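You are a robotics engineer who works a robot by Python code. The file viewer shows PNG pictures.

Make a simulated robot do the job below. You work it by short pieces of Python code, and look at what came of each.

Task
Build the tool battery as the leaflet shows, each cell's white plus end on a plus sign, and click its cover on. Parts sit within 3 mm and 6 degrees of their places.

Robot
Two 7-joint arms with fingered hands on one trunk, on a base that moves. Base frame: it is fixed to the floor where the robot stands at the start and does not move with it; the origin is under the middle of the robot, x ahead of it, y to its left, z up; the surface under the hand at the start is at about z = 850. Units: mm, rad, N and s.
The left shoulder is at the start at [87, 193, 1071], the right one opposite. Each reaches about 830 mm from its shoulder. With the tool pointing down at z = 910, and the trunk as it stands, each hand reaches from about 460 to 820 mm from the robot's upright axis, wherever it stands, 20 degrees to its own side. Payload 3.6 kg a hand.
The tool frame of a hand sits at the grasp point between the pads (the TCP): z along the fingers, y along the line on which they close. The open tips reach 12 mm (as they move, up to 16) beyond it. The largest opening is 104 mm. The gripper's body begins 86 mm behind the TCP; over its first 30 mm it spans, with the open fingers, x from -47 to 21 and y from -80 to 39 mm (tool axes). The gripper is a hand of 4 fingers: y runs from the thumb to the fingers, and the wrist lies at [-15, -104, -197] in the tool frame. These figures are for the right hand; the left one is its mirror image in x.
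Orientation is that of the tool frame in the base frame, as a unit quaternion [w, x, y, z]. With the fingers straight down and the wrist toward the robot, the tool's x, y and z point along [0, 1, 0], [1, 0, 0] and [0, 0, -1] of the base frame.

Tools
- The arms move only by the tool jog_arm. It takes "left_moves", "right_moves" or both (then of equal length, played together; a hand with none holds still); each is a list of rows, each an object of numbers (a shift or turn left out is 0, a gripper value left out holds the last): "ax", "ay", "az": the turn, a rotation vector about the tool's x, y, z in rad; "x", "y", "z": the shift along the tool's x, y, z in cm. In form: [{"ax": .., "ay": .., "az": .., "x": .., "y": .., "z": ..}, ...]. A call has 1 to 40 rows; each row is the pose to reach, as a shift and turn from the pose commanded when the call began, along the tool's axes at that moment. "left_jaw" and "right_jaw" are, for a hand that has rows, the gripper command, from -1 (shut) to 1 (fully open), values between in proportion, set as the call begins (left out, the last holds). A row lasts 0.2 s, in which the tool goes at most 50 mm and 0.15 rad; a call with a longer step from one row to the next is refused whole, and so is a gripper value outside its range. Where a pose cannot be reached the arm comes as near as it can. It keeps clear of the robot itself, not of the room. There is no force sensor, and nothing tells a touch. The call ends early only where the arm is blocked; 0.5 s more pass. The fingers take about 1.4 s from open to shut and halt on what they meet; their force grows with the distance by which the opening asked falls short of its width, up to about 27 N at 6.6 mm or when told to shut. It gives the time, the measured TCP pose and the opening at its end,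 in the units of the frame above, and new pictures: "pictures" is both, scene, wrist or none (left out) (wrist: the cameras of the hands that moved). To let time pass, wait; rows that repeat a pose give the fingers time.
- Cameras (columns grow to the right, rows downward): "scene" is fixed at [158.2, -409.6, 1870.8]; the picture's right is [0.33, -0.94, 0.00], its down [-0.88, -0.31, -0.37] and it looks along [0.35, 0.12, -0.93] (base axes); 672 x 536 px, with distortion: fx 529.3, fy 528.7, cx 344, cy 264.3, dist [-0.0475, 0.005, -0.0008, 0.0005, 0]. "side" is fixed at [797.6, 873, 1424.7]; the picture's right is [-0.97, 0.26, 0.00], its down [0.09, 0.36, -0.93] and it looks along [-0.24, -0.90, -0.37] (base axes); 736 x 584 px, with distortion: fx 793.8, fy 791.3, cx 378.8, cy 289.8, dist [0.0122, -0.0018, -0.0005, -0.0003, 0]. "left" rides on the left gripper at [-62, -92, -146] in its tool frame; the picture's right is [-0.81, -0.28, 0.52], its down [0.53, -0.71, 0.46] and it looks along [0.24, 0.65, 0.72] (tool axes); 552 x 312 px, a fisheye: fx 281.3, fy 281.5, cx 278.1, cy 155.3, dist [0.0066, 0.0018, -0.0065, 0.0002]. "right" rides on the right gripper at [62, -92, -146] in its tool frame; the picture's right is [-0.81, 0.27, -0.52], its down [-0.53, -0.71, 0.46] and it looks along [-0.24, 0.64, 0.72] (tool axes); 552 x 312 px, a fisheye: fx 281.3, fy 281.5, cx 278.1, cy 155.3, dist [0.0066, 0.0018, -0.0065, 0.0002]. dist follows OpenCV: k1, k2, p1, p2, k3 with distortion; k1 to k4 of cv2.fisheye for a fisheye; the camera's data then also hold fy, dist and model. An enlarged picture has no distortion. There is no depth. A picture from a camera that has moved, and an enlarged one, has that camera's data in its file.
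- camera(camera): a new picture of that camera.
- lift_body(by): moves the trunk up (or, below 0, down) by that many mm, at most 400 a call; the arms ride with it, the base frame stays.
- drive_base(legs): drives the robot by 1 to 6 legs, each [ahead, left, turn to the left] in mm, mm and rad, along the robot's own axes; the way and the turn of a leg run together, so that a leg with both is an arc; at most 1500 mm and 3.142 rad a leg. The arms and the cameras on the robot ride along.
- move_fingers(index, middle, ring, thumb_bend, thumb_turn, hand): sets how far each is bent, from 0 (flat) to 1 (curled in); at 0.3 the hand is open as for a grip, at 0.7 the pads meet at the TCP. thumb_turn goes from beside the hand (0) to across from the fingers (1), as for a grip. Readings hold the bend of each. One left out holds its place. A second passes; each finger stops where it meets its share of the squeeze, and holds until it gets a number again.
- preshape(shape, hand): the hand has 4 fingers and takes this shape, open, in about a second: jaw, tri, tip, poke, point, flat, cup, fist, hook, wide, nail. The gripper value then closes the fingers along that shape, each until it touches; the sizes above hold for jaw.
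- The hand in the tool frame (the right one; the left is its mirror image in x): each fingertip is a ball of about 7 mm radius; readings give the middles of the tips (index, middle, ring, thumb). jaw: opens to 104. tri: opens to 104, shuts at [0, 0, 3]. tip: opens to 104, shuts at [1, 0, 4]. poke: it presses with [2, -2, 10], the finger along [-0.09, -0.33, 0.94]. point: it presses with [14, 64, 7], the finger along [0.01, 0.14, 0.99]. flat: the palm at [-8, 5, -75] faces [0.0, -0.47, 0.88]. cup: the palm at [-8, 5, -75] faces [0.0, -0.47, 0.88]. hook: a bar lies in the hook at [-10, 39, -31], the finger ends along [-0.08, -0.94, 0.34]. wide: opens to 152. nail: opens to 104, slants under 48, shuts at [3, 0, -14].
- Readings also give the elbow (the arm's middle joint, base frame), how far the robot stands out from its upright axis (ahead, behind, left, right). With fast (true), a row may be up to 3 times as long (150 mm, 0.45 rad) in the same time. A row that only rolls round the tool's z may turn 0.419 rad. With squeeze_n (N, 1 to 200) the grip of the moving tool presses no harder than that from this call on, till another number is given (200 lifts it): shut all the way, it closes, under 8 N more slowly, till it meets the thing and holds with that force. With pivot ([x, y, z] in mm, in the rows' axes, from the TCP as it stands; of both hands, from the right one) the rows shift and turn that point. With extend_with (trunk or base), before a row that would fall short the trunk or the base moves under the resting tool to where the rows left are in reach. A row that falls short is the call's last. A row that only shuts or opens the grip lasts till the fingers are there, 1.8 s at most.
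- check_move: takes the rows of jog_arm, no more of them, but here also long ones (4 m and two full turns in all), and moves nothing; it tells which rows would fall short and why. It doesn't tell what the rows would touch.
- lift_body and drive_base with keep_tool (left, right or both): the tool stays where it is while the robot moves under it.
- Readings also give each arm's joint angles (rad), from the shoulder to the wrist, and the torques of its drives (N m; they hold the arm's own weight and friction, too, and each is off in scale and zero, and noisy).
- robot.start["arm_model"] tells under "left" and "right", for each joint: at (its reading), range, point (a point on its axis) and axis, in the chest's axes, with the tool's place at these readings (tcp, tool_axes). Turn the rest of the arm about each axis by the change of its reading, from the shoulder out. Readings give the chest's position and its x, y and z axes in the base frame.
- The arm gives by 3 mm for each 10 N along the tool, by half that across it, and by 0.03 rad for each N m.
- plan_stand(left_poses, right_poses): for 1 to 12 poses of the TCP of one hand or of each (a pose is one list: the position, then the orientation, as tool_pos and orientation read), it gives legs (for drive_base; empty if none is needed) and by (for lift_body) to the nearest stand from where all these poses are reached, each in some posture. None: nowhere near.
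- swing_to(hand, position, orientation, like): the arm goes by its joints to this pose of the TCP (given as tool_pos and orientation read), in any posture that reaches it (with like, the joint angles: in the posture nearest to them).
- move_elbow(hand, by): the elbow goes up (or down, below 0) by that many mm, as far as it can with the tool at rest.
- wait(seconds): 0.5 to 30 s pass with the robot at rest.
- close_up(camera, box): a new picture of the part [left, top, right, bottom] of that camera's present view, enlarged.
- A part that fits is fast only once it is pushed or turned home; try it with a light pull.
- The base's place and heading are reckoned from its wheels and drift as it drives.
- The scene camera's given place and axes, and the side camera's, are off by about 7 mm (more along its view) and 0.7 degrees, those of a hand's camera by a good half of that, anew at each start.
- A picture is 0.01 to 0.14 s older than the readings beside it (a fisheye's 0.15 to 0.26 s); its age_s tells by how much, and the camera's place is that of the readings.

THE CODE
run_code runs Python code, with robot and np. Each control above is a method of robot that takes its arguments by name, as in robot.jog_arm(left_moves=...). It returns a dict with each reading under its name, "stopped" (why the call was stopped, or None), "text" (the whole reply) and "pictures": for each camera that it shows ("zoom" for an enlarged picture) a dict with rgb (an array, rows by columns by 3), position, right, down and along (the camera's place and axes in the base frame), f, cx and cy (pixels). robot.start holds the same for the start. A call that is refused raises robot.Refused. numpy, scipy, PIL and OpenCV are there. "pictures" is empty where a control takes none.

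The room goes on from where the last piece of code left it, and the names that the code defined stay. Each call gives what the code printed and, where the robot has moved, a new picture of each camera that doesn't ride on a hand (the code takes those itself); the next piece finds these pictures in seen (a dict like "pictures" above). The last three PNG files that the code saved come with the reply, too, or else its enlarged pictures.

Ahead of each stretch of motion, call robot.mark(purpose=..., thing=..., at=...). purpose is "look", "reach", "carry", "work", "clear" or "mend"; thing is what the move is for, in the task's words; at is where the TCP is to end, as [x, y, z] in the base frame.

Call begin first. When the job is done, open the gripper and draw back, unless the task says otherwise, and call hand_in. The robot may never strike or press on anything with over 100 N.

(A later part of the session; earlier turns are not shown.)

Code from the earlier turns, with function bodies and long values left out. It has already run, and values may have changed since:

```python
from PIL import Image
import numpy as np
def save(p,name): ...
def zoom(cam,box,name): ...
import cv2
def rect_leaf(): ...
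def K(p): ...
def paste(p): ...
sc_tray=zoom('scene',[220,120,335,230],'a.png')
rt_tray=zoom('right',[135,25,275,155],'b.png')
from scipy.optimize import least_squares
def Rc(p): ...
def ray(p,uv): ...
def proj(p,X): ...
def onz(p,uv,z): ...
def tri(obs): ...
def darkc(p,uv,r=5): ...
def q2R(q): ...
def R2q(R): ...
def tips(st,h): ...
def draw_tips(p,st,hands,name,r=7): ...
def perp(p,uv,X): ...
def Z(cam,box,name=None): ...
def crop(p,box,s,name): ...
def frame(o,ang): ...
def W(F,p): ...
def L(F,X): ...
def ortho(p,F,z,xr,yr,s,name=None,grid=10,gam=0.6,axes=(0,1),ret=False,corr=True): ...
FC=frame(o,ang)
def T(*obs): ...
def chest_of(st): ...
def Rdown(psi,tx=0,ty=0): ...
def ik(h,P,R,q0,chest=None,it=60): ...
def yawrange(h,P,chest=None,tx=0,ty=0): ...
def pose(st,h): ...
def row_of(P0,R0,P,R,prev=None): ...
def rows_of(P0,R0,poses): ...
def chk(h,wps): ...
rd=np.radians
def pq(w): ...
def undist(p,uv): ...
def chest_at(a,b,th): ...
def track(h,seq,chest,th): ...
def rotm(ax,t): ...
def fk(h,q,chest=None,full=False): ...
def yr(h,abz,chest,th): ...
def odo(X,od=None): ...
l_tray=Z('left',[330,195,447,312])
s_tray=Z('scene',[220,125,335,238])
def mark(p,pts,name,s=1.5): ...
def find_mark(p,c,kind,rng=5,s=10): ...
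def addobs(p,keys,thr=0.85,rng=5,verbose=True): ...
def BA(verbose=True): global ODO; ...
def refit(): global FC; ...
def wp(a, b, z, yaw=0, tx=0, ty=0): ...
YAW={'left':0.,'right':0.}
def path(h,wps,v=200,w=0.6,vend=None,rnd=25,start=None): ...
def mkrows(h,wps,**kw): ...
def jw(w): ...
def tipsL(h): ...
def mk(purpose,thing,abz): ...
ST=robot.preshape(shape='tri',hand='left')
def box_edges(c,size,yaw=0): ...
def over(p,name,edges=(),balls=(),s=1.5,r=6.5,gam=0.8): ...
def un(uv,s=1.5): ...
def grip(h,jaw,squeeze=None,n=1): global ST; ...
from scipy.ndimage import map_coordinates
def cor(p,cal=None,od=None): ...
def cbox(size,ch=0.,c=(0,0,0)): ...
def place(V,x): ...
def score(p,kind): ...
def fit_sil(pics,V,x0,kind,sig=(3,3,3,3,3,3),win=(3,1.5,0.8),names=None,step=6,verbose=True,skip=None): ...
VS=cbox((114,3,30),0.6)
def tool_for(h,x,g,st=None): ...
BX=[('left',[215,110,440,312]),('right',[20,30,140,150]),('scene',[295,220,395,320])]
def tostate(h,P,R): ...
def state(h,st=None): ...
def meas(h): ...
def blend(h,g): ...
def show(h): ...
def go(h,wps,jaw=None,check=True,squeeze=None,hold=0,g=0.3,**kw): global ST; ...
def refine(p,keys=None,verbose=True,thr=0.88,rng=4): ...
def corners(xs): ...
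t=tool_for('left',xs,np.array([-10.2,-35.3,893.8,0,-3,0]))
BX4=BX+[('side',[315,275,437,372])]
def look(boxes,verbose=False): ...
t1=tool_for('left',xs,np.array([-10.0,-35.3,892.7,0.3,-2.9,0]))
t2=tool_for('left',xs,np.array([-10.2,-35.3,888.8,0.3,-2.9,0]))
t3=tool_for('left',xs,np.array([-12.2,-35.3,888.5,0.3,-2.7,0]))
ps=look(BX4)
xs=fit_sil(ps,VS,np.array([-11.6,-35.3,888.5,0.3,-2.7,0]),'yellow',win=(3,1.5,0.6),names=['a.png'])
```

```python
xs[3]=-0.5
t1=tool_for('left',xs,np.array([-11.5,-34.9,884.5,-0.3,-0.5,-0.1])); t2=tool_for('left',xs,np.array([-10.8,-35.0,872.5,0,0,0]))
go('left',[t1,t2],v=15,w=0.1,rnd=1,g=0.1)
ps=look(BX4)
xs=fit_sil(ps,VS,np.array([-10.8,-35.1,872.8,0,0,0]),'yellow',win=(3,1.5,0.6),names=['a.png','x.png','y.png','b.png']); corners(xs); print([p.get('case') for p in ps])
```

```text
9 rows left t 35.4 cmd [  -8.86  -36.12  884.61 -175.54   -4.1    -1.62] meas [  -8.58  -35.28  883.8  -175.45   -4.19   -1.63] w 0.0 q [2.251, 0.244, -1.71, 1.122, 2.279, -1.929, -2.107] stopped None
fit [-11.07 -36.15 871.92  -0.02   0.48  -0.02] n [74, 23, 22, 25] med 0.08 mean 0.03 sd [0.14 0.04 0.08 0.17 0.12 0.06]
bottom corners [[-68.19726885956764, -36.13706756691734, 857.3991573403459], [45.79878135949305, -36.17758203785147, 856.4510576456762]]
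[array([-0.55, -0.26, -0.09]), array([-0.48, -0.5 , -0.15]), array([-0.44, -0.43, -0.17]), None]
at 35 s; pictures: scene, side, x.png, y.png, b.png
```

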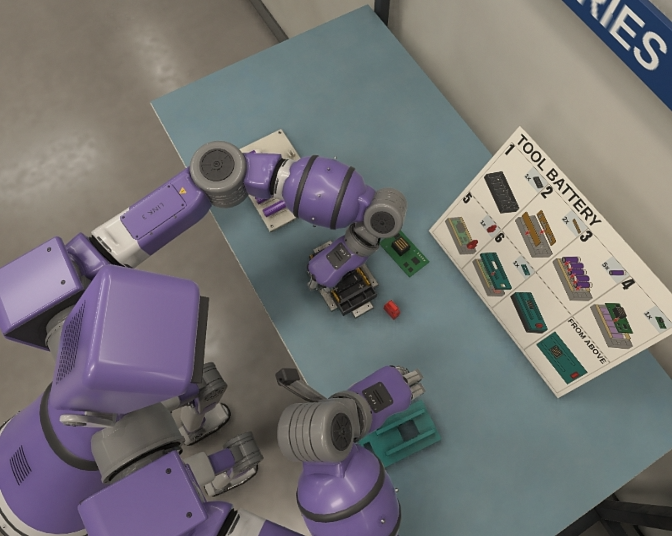

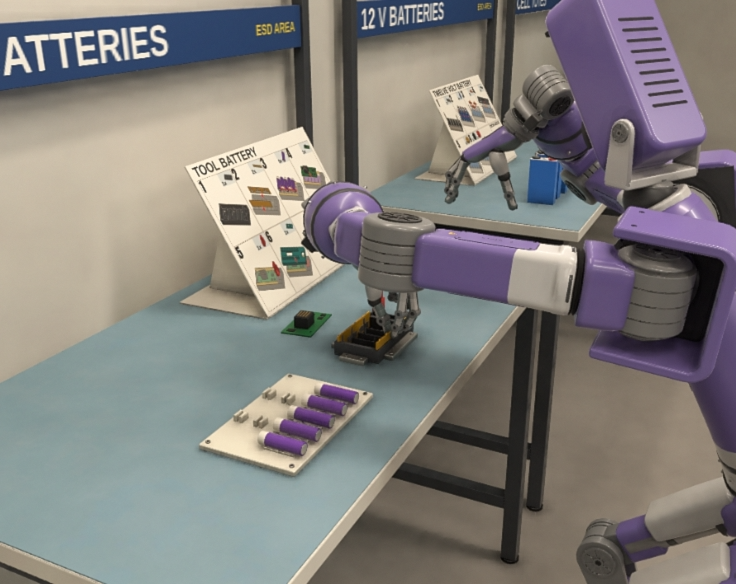

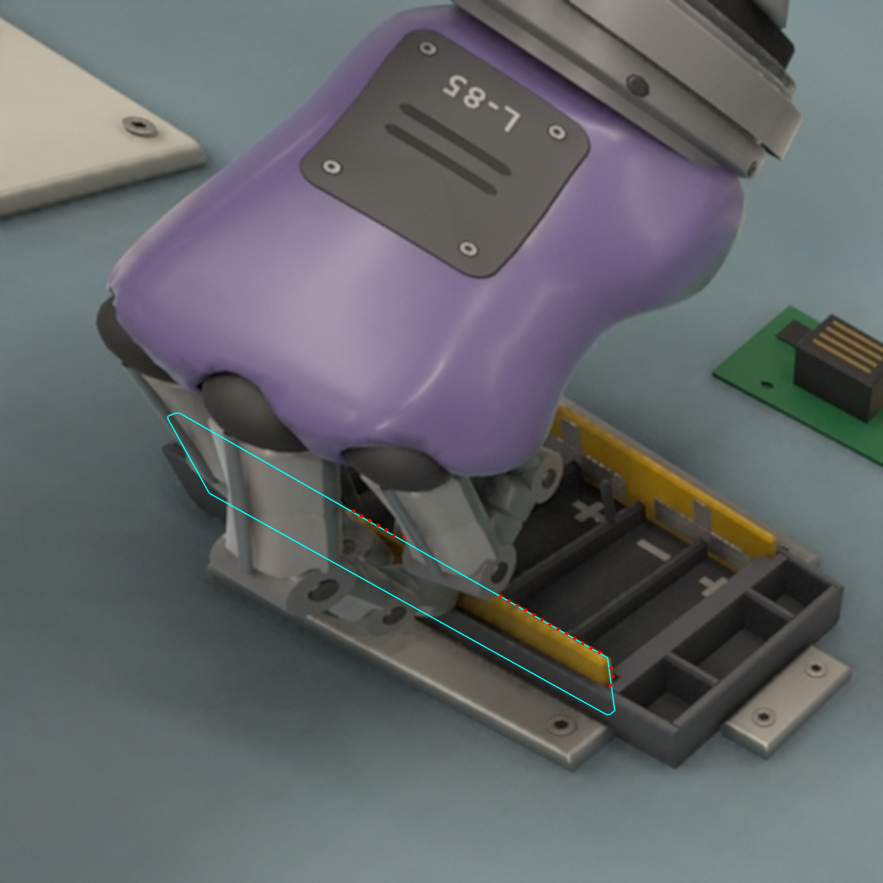

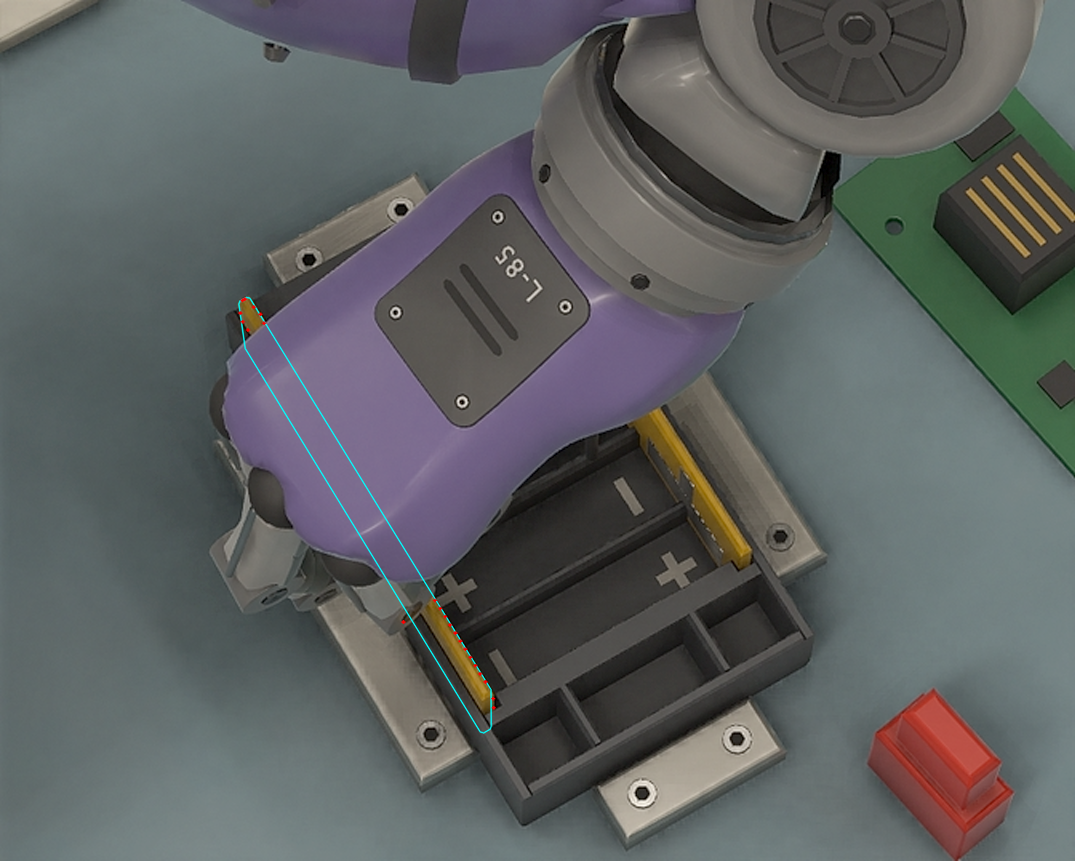

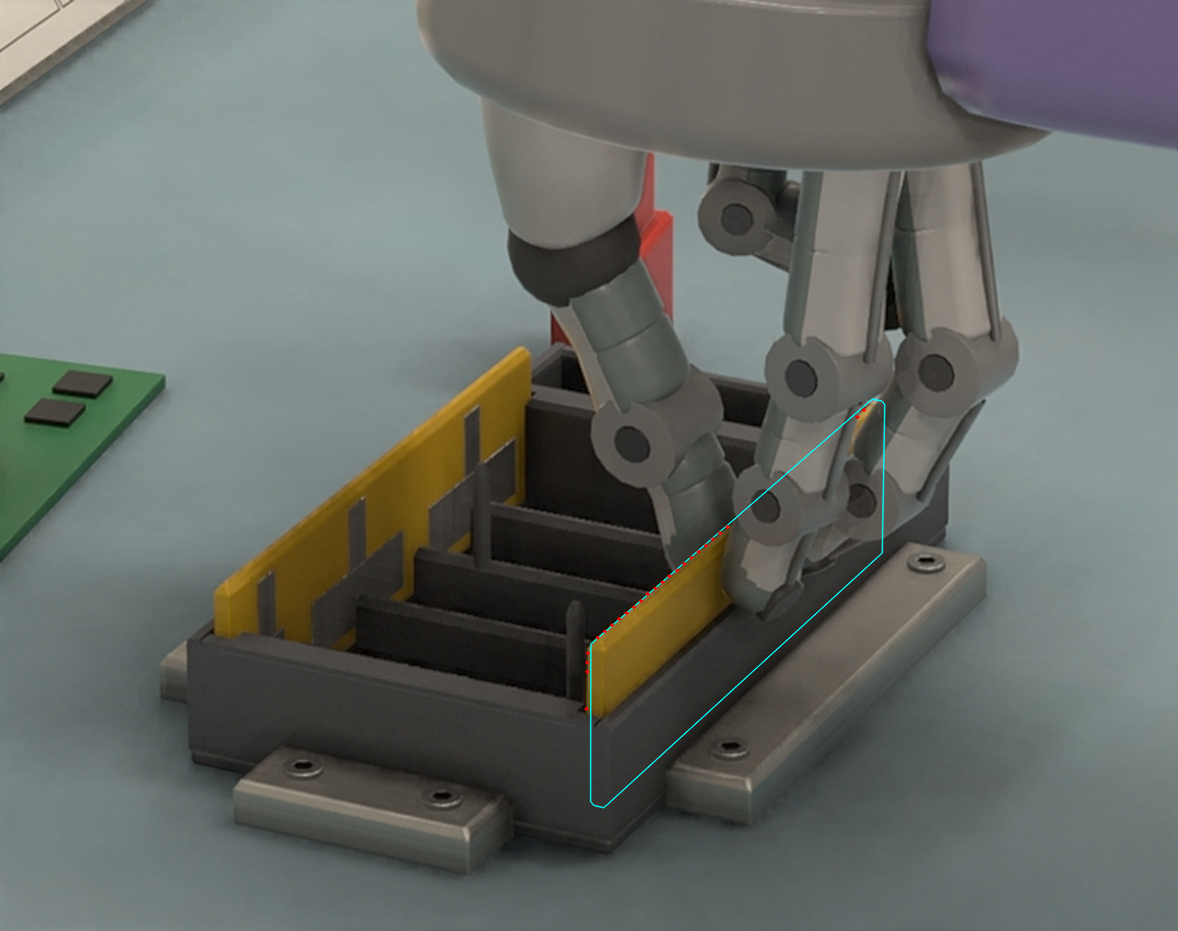

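```python
def edge_search(p,sc,th,lin,c,n,wpx):
    ts=np.arange(-wpx-2,wpx+2,0.25); P=c+ts[:,None]*n
    v=map_coordinates(sc,[P[:,1],P[:,0]],order=1,mode='nearest'); k=np.where((v[:-1]>th)&(v[1:]<=th))[0]
    if len(k)==0: return None
    k=k[np.argmin(abs(ts[k]))]; t2=ts[k]+np.arange(-3,3.01,0.25); P2=c+t2[:,None]*n
    col=np.array([map_coordinates(lin[...,ch],[P2[:,1],P2[:,0]],order=1,mode='nearest') for ch in range(3)]).T
    dd=col[-1]-col[0]; w=(col-col[0])@dd/(dd@dd+1e-6); kk=np.where((w[:-1]<.5)&(w[1:]>=.5))[0]
    return c+(t2[kk[np.argmin(abs(kk-12))]]+0.125 if len(kk) else ts[k])*n
CG=dict(r=9.2,y0=-32.0,y1=22.0)
def cell_pts(q,x,G=CG):
    """x: a,b,z,pitch(deg, plus end up),0,yaw(deg; 0 = plus end far). Returns 3D samples and a second point that gives the outward side"""
    R=FC[1]@rotm((0,0,1),rd(x[5]))@rotm((1,0,0),rd(x[3])); c=W(FC,x[:3]); o=R.T@(q['position']-c); r=G['r']
    ph=np.arctan2(o[2],o[0]); al=np.arccos(r/np.hypot(o[0],o[2])); P=[];Tn=[];O=[]
    for sg in(-1,1):
        nn=np.array([np.cos(ph+sg*al),0,np.sin(ph+sg*al)])
        for y in np.linspace(G['y0']+2,G['y1']-1,22): P.append(r*nn+[0,y,0]);Tn.append([0,1,0]);O.append(nn)
    for t in np.linspace(-.8,.8,16):
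        an=ph+t*al; nn=np.array([np.cos(an),0,np.sin(an)]); P.append(r*nn+[0,G['y1'],0]);Tn.append([-nn[2],0,nn[0]]);O.append([0,1,0])
    for t in np.linspace(-.7,.7,12):
        an=ph+t*al+(np.pi if o[1]<G['y0'] else 0); nn=np.array([np.cos(an),0,np.sin(an)]); P.append((r-.4)*nn+[0,G['y0'],0]);Tn.append([-nn[2],0,nn[0]]);O.append([0,-1,0] if o[1]>=G['y0'] else nn)
    P,Tn,O=[np.array(v,float)@R.T for v in(P,Tn,O)]; P+=c
    uv=proj(q,P); t=proj(q,P+.1*Tn)-uv; n=np.stack([t[:,1],-t[:,0]],1); n/=np.linalg.norm(n,axis=1)[:,None]; n*=np.sign(((proj(q,P+.1*O)-uv)*n).sum(1))[:,None]
    return uv,n
def fit_cell(pics,x0,win=(3,1.5,.7),names=None,freeG=False,sig=(3,3,3,3,.01,3)):
    x0=np.array(x0,float); x=x0.copy(); G=dict(CG)
    for wmm in win:
        D=[]
        for p in pics:
            q=cor(p); uv,n=cell_pts(q,x,G); sc,th=score(p,'purple'); lin=p['rgb'].astype(np.float32); px=q['f']/((W(FC,x[:3])-q['position'])@q['along']); H,Wd=sc.shape; I=[];C=[]
            for i,(c,nn) in enumerate(zip(uv,n)):
                if not(4<c[0]<Wd-5 and 4<c[1]<H-5): continue
                e=edge_search(p,sc,th,lin,c,nn,wmm*px)
                if e is not None: I.append(i);C.append(e)
            D.append((p,q,px,np.array(I,int),np.array(C).reshape(-1,2)))
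        def f(y):
            g=dict(G)
            if freeG: g['r'],g['y1']=y[6:8]
            r=[]
            for p,q,px,I,C in D:
                uv,n=cell_pts(q,y[:6],g); r.append(((C-uv[I])*n[I]).sum(1)/px/.25)
            return np.concatenate(r+[(y[:6]-x0)/np.array(sig)])
        s=least_squares(f,np.concatenate([x,[G['r'],G['y1']]]) if freeG else x,loss='cauchy',f_scale=max(1,wmm)); x=s.x[:6]
        if freeG: G['r'],G['y1']=s.x[6:8]
    print('cell',x,G if freeG else '','n',[len(d[3]) for d in D],'med %.2f'%(0.25*np.median(abs(s.fun[:-6]))),'sd',np.sqrt(np.diag(np.linalg.inv(s.jac.T@s.jac))))
    for (p,q,px,I,C),nm in zip(D,names or []):
        if not nm: continue
        S=1.6; im=cv2.resize(p['rgb'],None,fx=S,fy=S,interpolation=cv2.INTER_CUBIC); im=(255*(im/255.)**.75).astype(np.uint8); uv,n=cell_pts(q,x,G)
        for u in uv: cv2.circle(im,tuple(np.clip(((u+.5)*S-.5)*8,-1e6,1e6).astype(int).tolist()),12,(0,255,255),-1,cv2.LINE_AA,3)
        for u in C: cv2.circle(im,tuple((((u+.5)*S-.5)*8).astype(int).tolist()),9,(255,0,0),-1,cv2.LINE_AA,3)
        Image.fromarray(im).save(nm)
    return x
sdt=Z('side',[240,365,380,478]); refine(sdt,thr=.78); refine(s_tray); refine(rt_tray); refine(l_tray)
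CT=[fit_cell([sdt,s_tray,rt_tray],(-353+36*i,-40,867.6,0,0,0),freeG=True) for i in range(5)]
mk('clear','second contact strip',(-9,-36,925))
grip('left',jw(12))
mk('reach','cell',(-209,-40,874))
s=state('left')
go('left',[(s[0],s[1],925,s[3],-2,-1),(-209,-40,925,-90),(-209,-40,895,-90)],jaw=jw(12),w=0.7,rnd=22) if False else None
```

```text
side 3 marks shift [ 0.08 -0.07  0.01] rot [-0.11 -0.03  0.14] case None rms 0.03
scene 4 marks shift [-0.01  0.17 -0.27] rot [-0.03 -0.25  0.08] case None rms 0.05
right 4 marks shift [ 0.45 -0.38 -0.18] rot [-1.86  0.    0.19] case None rms 0.02
left 3 marks shift [ 0.54 -0.18 -0.23] rot [-0.22 -0.15  0.59] case None rms 0.01
cell [-354.05  -39.31  868.19   -0.44   -0.      0.46] {'r': np.float64(8.749874981102298), 'y0': -32.0, 'y1': np.float64(20.977268155474974)} n [67, 72, 61] med 0.16 sd [0.06 0.16 0.06 0.17 0.01 0.18 0.04 0.17]
cell [-317.71  -39.    868.27   -0.27    0.     -0.15] {'r': np.float64(8.76758089680348), 'y0': -32.0, 'y1': np.float64(20.643977266005948)} n [65, 72, 61] med 0.16 sd [0.06 0.16 0.05 0.17 0.01 0.18 0.04 0.17]
cell [-281.48  -39.18  867.94   -0.17   -0.      0.08] {'r': np.float64(9.078833248214824), 'y0': -32.0, 'y1': np.float64(20.743886387775706)} n [67, 72, 62] med 0.12 sd [0.05 0.18 0.06 0.21 0.01 0.18 0.03 0.19]
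cell [-245.47  -39.16  868.28   -0.33   -0.     -0.05] {'r': np.float64(8.849286270012938), 'y0': -32.0, 'y1': np.float64(20.73516837261026)} n [65, 72, 62] med 0.13 sd [0.05 0.16 0.05 0.19 0.01 0.18 0.04 0.17]
cell [-209.33  -39.09  868.02   -0.09   -0.     -0.04] {'r': np.float64(8.925147537626206), 'y0': -32.0, 'y1': np.float64(20.6837619650692)} n [66, 72, 62] med 0.10 sd [0.04 0.15 0.06 0.18 0.01 0.15 0.04 0.16]
left t 36.8 cmd [  -8.83  -36.03  884.53 -175.53   -4.11   -1.62] meas [  -8.8   -35.34  883.9  -175.45   -4.19   -1.63] w 11.8 q [2.251, 0.244, -1.71, 1.124, 2.279, -1.929, -2.107] stopped None
[[-9.0, 12.6, 4.7], [8.4, 12.8, 4.6], [25.5, -7.2, -56.4], [-0.3, -13.4, 3.1]]
at 37 s; pictures: scene, side, 164_zoom.png
```

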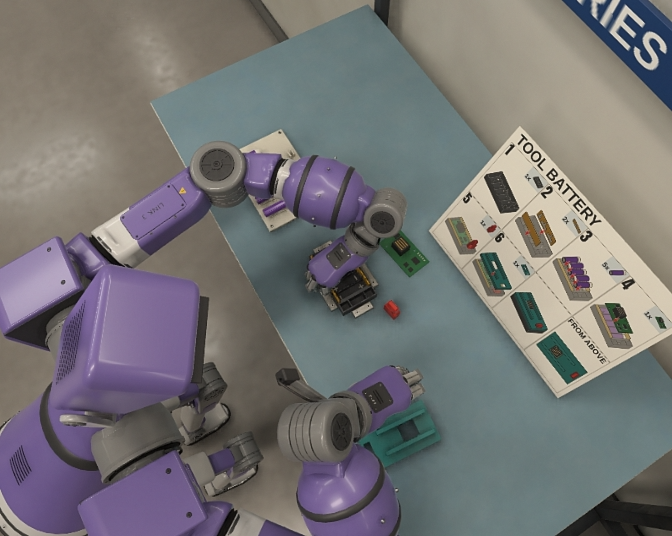

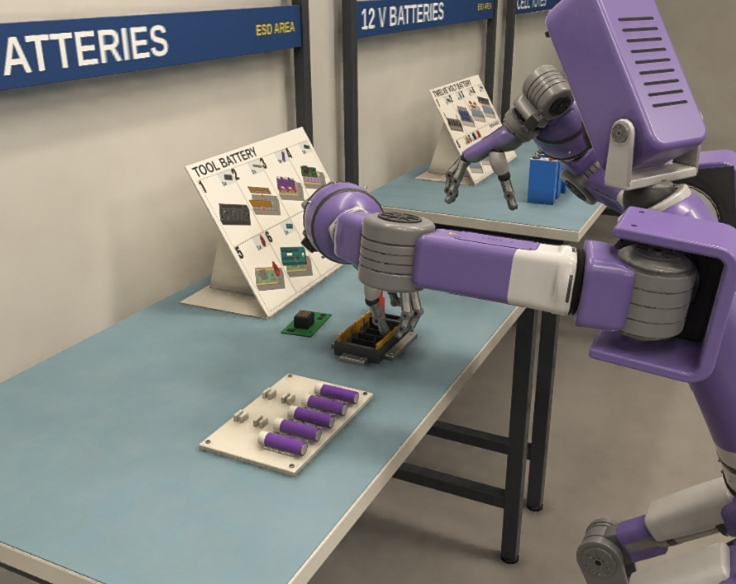

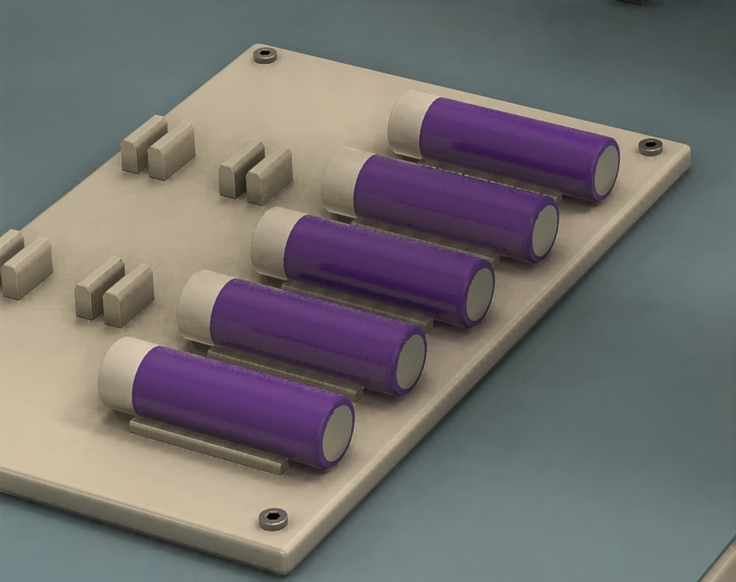

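```python
CG=dict(r=9.0,y0=-31.3,y1=21.4)
CA=[-353.6,-317.6,-281.5,-245.5,-209.3]
s=state('left')
go('left',[(s[0],s[1],900,s[3],s[4],s[5])],v=100) if False else None
mk('reach','cell',(CA[4],-39.8,874.5))
go('left',[(s[0],s[1],925,s[3],-2,-1),(CA[4]+1,-39.8,925,-90),(CA[4]+1,-39.8,888,-90)],jaw=jw(24),w=0.7,rnd=22)
print(ST['left_fingertips']); print(tipsL('left'))
ps=look([('scene',[295,225,395,325]),('right',[20,30,140,150]),('side',[315,275,437,372])],True)
fit_sil(ps,VS,np.array([-10.8,-35.5,869,0,0,0]),'yellow',win=(2,1,0.6)); fit_sil(ps,VS,np.array([-10.6,34.3,869,0,0,0]),'yellow',win=(2,1,0.6))
save(ps[0],'a.png')
l6=Z('left',[200,110,440,312]); refine(l6); s6=Z('scene',[235,150,335,240]); sd6=Z('side',[270,335,392,432])
B=tips(ST,'left')[[0,1,3]]
over(l6,'b.png',box_edges((CA[4],-39.8,868),(18,65,0)),B); over(sd6,'c.png',box_edges((CA[4],-39.8,868),(18,65,0)),B)
```

```text
16 rows left t 40.5 cmd [-208.3  -39.8  888.   -90.     0.     0. ] meas [-209.13  -39.17  886.3   -90.21    0.32   -0.12] w 23.8 q [2.407, 1.166, -1.829, 1.684, 2.25, -1.244, -1.196] stopped None
[[-8.6, 19.3, 4.4], [9.0, 18.4, 3.9], [25.0, -6.9, -55.0], [1.1, -20.4, 2.8]]
[[-189.89  -47.85  881.81]
 [-190.72  -30.25  882.28]
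 [-215.63  -14.03  941.29]
 [-229.54  -38.    883.61]]
scene 16 marks shift [-0.1   0.11 -0.4 ] rot [ 0.01 -0.24  0.01] case [-0.42 -0.44 -0.06] rms 0.06
right 9 marks shift [0.1  1.27 0.07] rot [-0.68  0.2   0.57] case [-0.43 -0.48 -0.01] rms 0.04
side 1 marks shift [-0.04 -0.06 -0.14] rot [ 0. -0. -0.] case None rms 0.01
fit [-10.98 -34.23 868.41   6.4    0.18  -0.02] n [99, 59, 0] med 0.08 mean 0.02 sd [0.17 0.05 0.18 0.12 0.26 0.06]
fit [-10.29  34.18 868.71   1.63  -0.26  -0.14] n [70, 78, 0] med 0.05 mean -0.05 sd [0.23 0.07 0.13 0.16 0.22 0.11]
left 1 marks shift [ 0.76 -2.47 -0.08] rot [-0. -0.  0.] case None rms 0.01
at 40 s; pictures: scene, side, a.png, b.png, c.png
```

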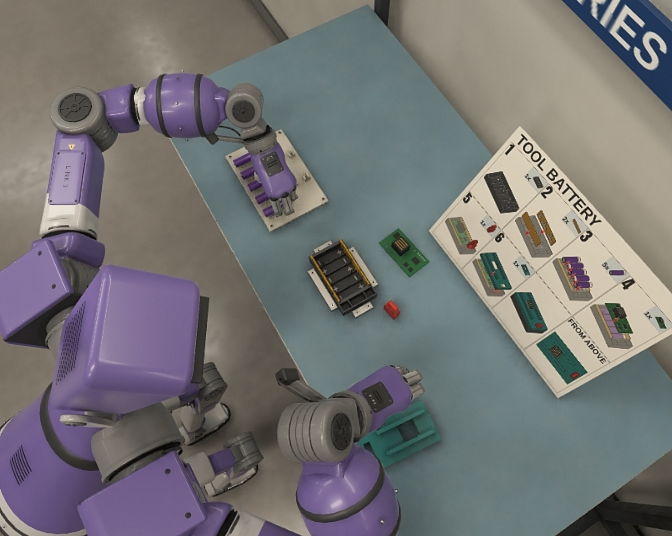

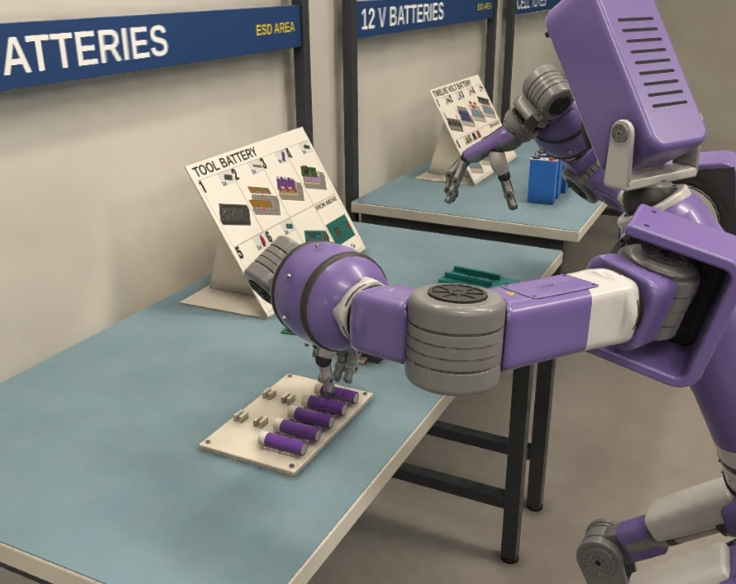

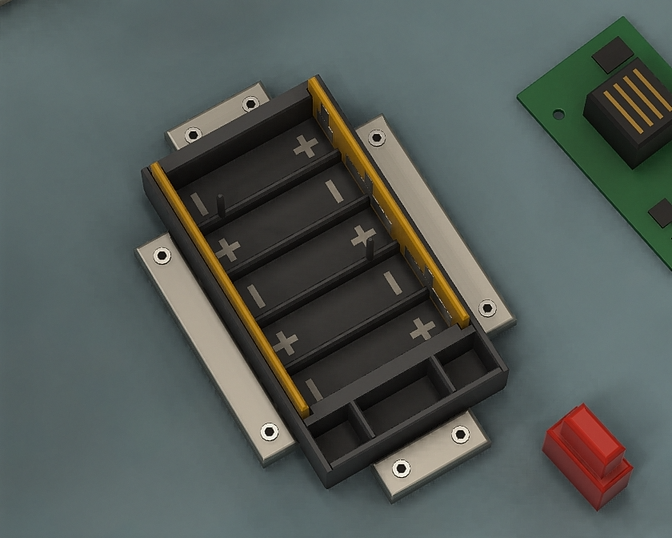

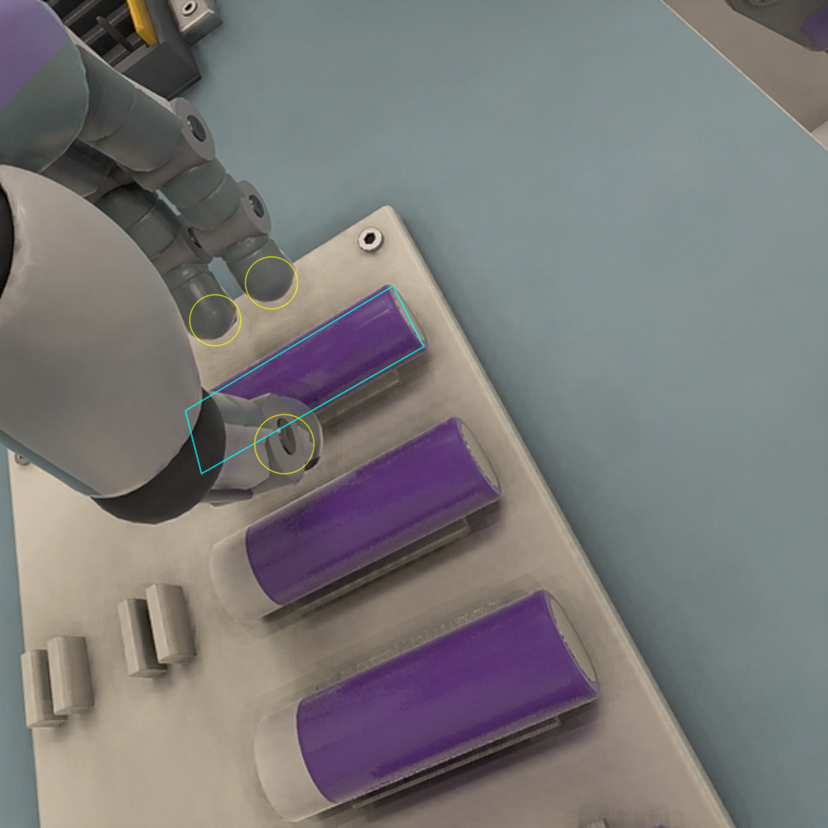

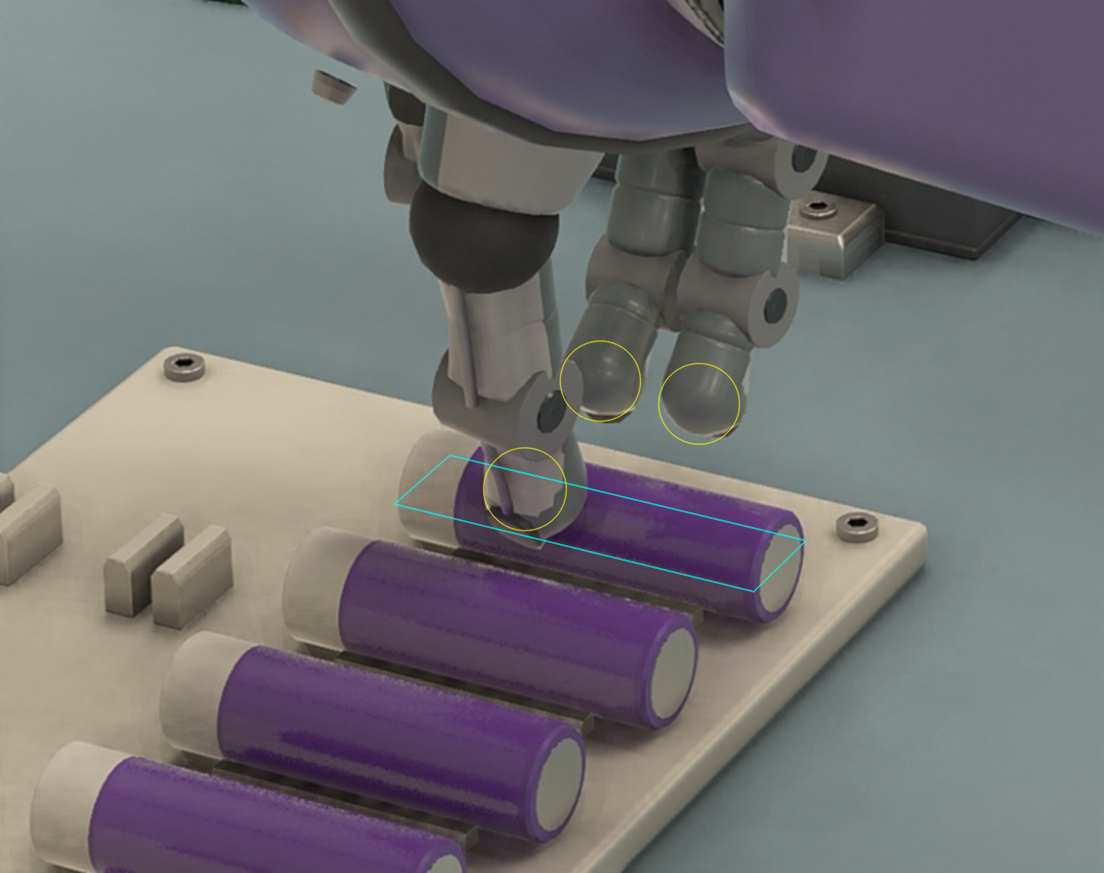

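```python
s=state('left'); print(s)
go('left',[(CA[4]+0.8,-39.8,873.5,-90)],v=60)
grip('left',-1,10); print(tipsL('left'))
l7=Z('left',[200,110,440,312]); refine(l7); sd7=Z('side',[270,335,392,432]); refine(sd7,thr=.78)
B=tips(ST,'left')[[0,1,3]]
xc=fit_cell([l7,sd7],(CA[4],-39.8,868,0,0,0),names=['a.png'])
over(sd7,'c.png',[],B)
```

```text
[-208.55  -39.61  887.49  -90.06    0.1    -0.04]
4 rows left t 41.5 cmd [-208.5  -39.8  873.5  -90.     0.     0. ] meas [-208.49  -40.07  873.6   -90.21    0.43   -0.16] w 23.8 q [2.377, 1.169, -1.831, 1.688, 2.239, -1.222, -1.21] stopped None
left t 42.4 cmd [-208.5   -39.88  873.53  -90.06    0.13   -0.05] meas [-208.71  -40.13  873.4   -90.21    0.22   -0.08] w 14.0 q [2.377, 1.169, -1.831, 1.688, 2.239, -1.22, -1.21] stopped None
[[-8.8, 15.2, 4.6], [8.4, 15.6, 4.1], [25.0, -6.9, -55.0], [-1.1, -15.2, 2.7]]
[[-193.56  -48.99  868.76]
 [-193.1   -31.79  869.23]
 [-215.31  -15.03  928.39]
 [-223.92  -41.17  870.76]]
left 1 marks shift [-0.09 -1.04 -0.27] rot [-0.  0. -0.] case None rms 0.01
side 2 marks shift [ 0.05 -0.05  0.06] rot [-0.05 -0.    0.05] case None rms 0.02
cell [-209.77  -39.75  868.5    -0.25    0.     -0.91]  n [40, 38] med 0.20 sd [0.26 0.21 0.32 0.95 0.01 0.75]
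at 42 s; pictures: scene, side, a.png, c.png
```

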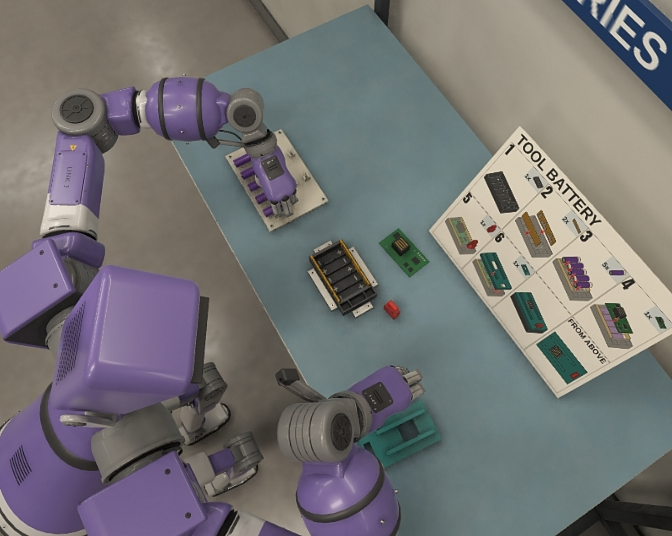

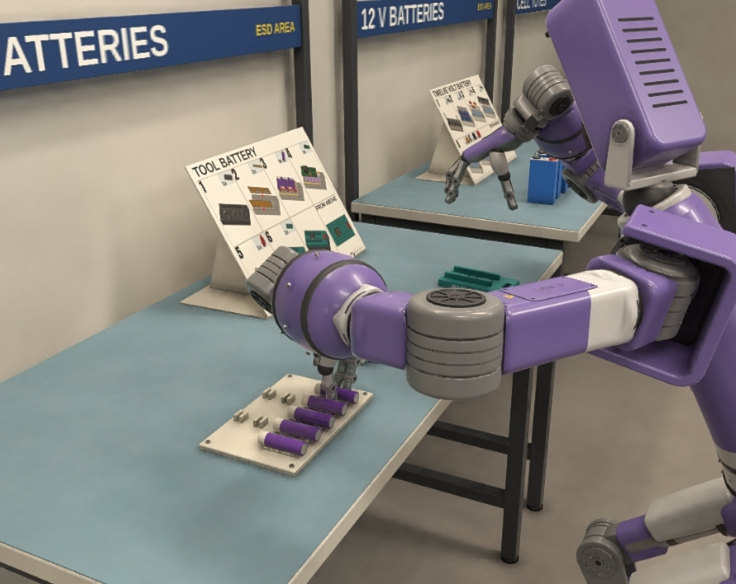

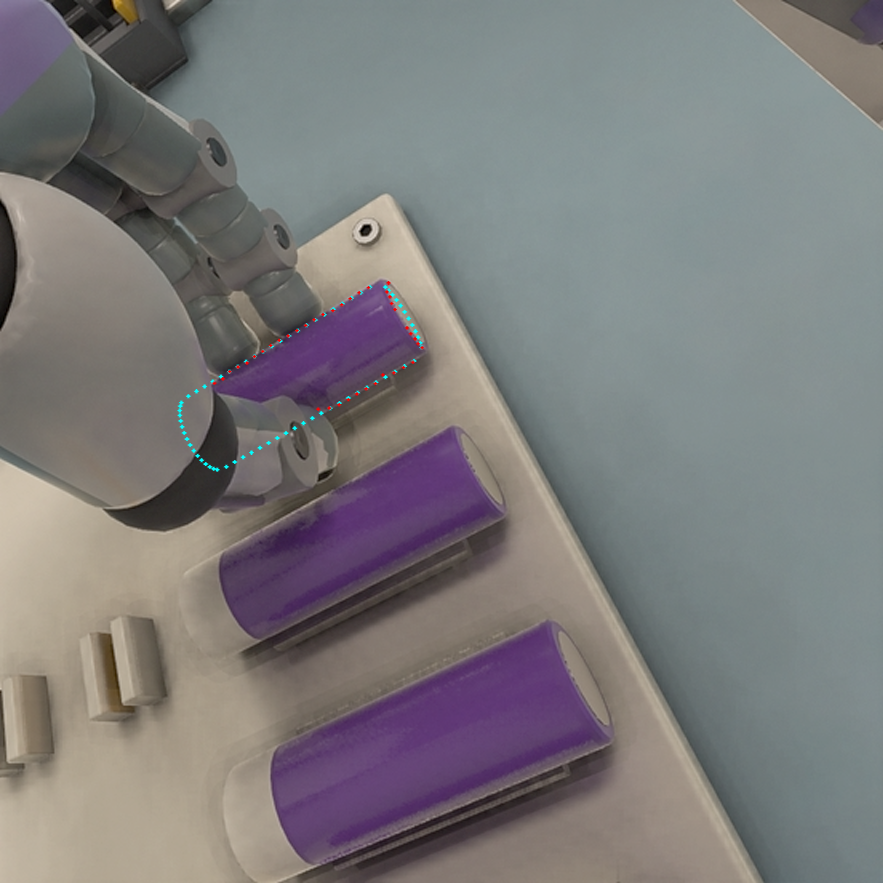

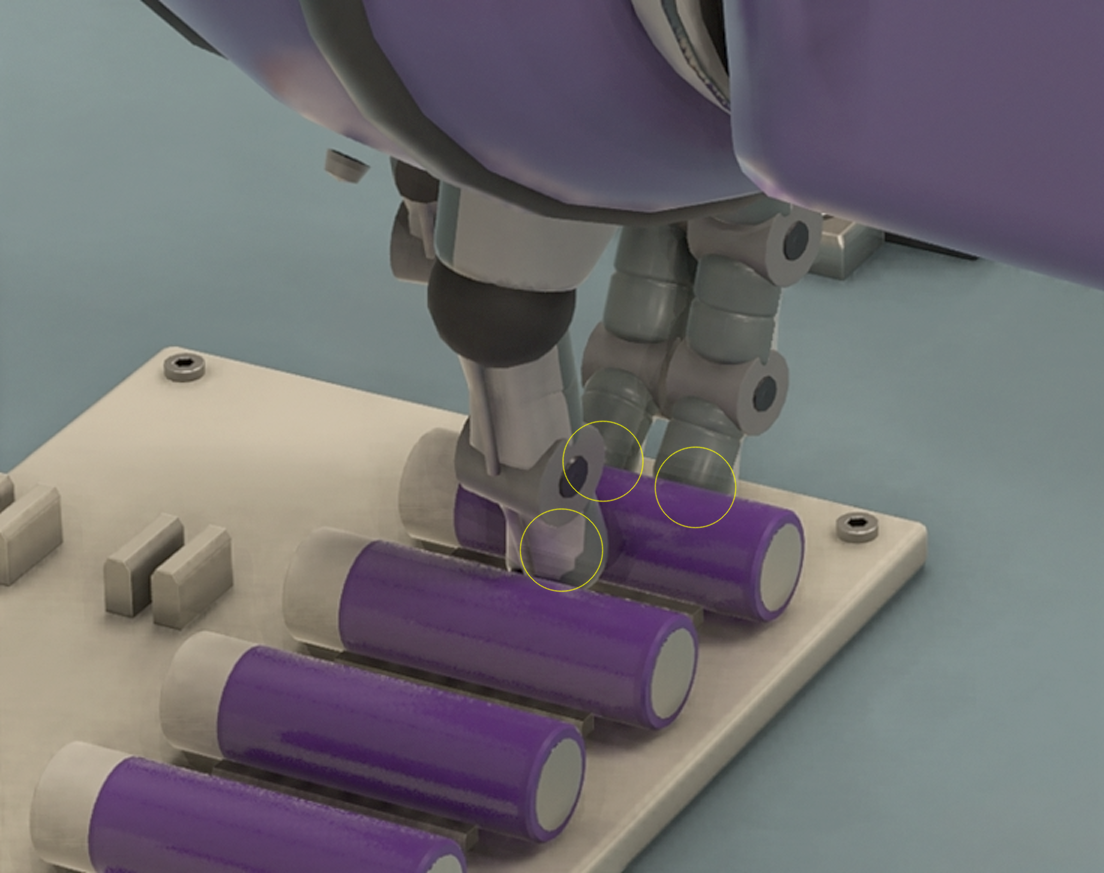

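```python
CASE=np.array([-0.42,-0.45,-0.04])
BAY=[-54.3+22.05*k+CASE[0] for k in range(5)]
def tool_cell(h,x,g,tx):
    """tool pose that puts the held cell (now at x) at g, with the hand leaning tx about the cell's axis"""
    s=state(h); P,R=wp(*s); Rl=FC[1].T@R
    Rx=rotm((0,0,1),rd(x[5]))@rotm((1,0,0),rd(x[3])); Rg=rotm((0,0,1),rd(g[5]))@rotm((1,0,0),rd(g[3]))
    D=Rg@Rx.T; ax=Rg[:,1]*np.sign(Rg[:,1]@(D@Rl[:,0])); D=rotm(ax,rd(tx-s[4]))@D
    Pl=np.array(g[:3])+D@(s[:3]-x[:3]); y0=YAW[h]; YAW[h]=s[3]+g[5]-x[5]
    t=tostate(h,W(FC,Pl),FC[1]@D@Rl); YAW[h]=y0; return t
xc=np.array([-209.4,-39.8,868.2,0,0,0])
t=tool_cell('left',xc,np.array([BAY[0]-.2,-1.0,895.5,0,0,0]),15); print(t)
mk('carry','cell',t)
s=state('left'); up=t.copy(); up[2]+=22
go('left',[(s[0],s[1],915,-90),up,t],rnd=20)
BXC=[('left',[200,110,440,312]),('right',[20,30,140,150]),('scene',[295,220,395,320]),('side',[315,275,437,372])]
ps=look(BXC,True)
xc=fit_cell(ps,(BAY[0],-1,895.5,0,0,0),names=['a.png','b.png','c.png'])
```

```text
[-52.68  -1.08 900.42 -90.07  15.    -0.06]
9 rows left t 44.7 cmd [-52.68  -1.08 900.42 -90.07  15.    -0.07] meas [-53.91  -2.52 901.2  -89.93  14.88   0.18] w 0.1 q [2.496, 0.653, -1.876, 1.642, 2.072, -1.15, -0.716] stopped None
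left 8 marks shift [ 0.16 -1.71 -1.06] rot [0.13 0.2  1.49] case [-0.44 -0.37 -0.1 ] rms 0.05
right 8 marks shift [0.12 1.28 0.  ] rot [-0.49 -0.67 -0.1 ] case [-0.46 -0.48 -0.18] rms 0.02
scene 10 marks shift [-0.11  0.11 -0.33] rot [ 0.01 -0.15 -0.02] case [-0.43 -0.44 -0.1 ] rms 0.05
side 4 marks shift [-0.09 -0.03 -0.05] rot [-0.1  -0.13  0.09] case None rms 0.05
cell [-54.25  -0.13 895.37   0.7    0.    -0.19]  n [0, 0, 16, 0] med 0.73 sd [1.04 0.65 2.77 3.02 0.01 1.4 ]
at 48 s; pictures: scene, side, a.png, b.png, c.png
```

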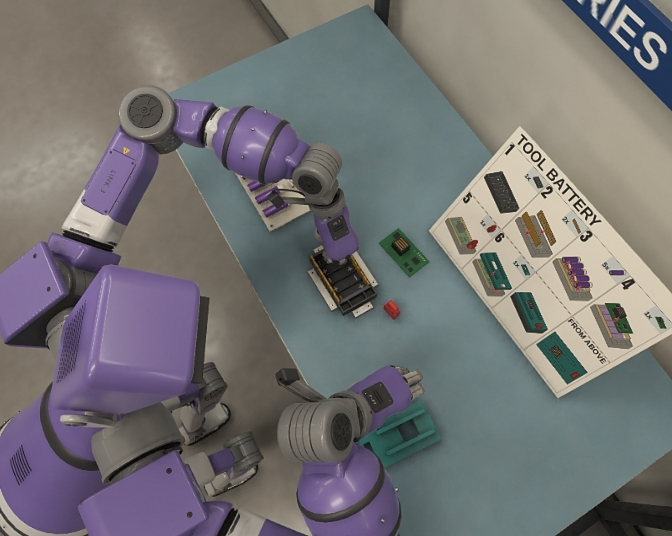

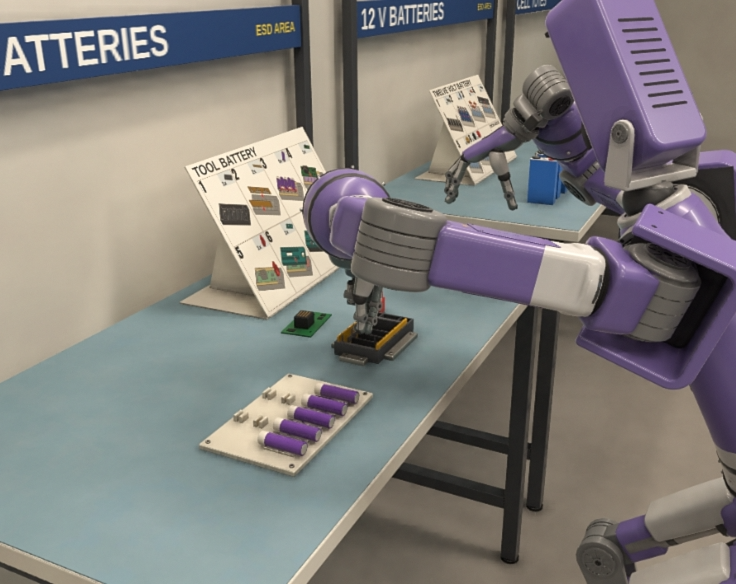

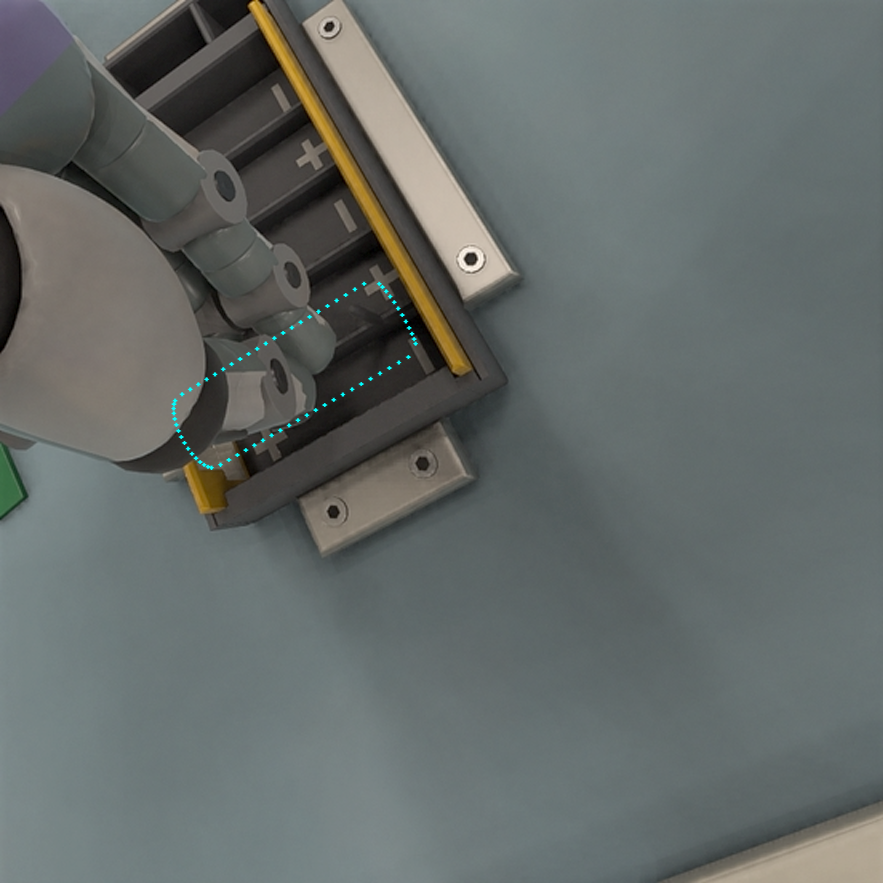

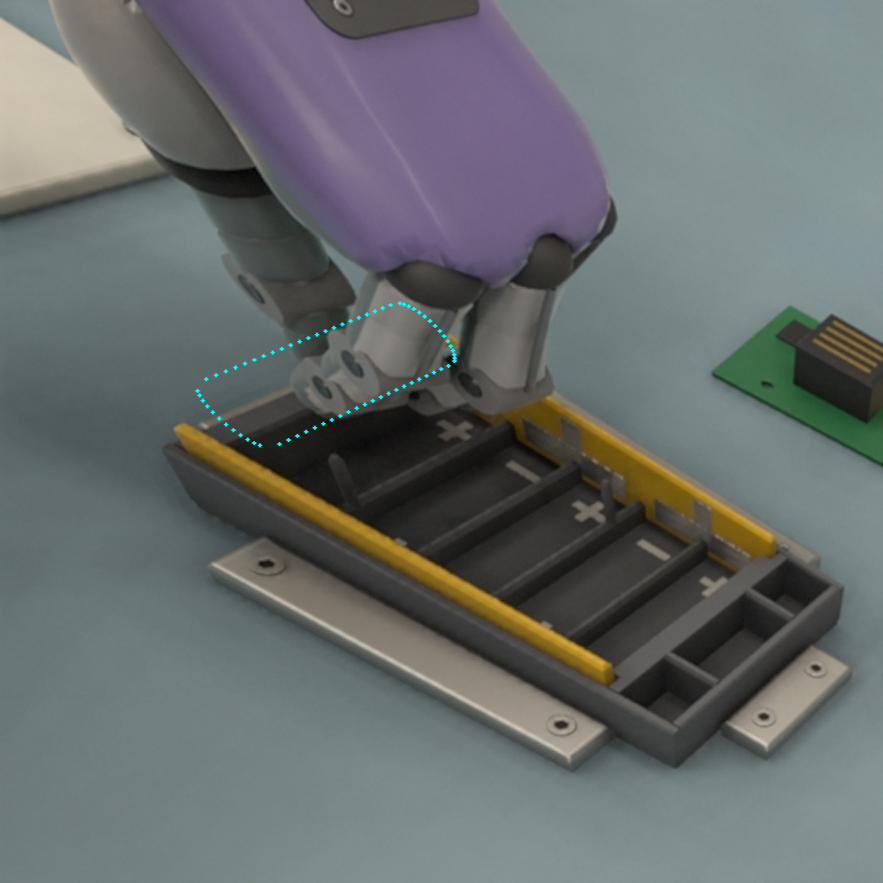

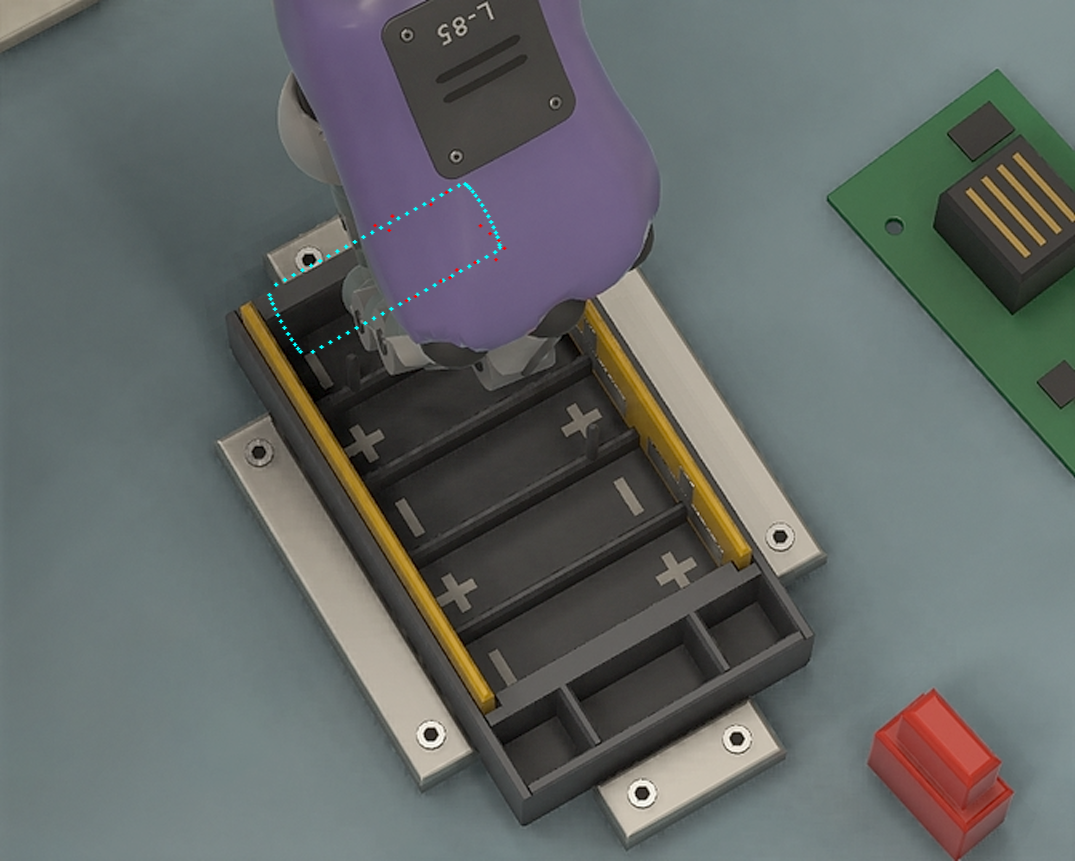

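```python
sdt=Z('side',[240,365,380,478]); refine(sdt,thr=.78)
st2=Z('scene',[235,150,335,240]); refine(st2)
for i in (3,4): fit_cell([sdt,st2],(CA[i],-39.8,868,0,0,0))
save(sdt,'a.png')
# rail corners of cell 5, right side
print(T((sc_tray,(306,473)),(rt_tray,(240,424))),T((sc_tray,(394,429)),(rt_tray,(334,412))))
crop(rt_tray,(180,340,380,460),5,'b.png'); crop(sc_tray,(250,360,430,500),5,'c.png')
```

```text
side 3 marks shift [ 0.08 -0.07  0.01] rot [-0.11 -0.03  0.14] case None rms 0.03
scene 1 marks shift [0.01 0.19 0.02] rot [ 0. -0. -0.] case None rms 0.01
cell [-245.46  -39.8   868.25   -0.03    0.      0.22]  n [67, 59] med 0.13 sd [0.06 0.06 0.06 0.27 0.01 0.22]
cell [-208.93  -39.89  867.85   -0.22    0.      0.56]  n [65, 50] med 0.11 sd [0.06 0.07 0.06 0.21 0.01 0.21]
(array([-198.27,  -62.46,  862.87]), array([0.28, 0.28])) (array([-198.73,  -18.17,  861.29]), array([0.56, 0.56]))
at 50 s; pictures: a.png, b.png, c.png
```

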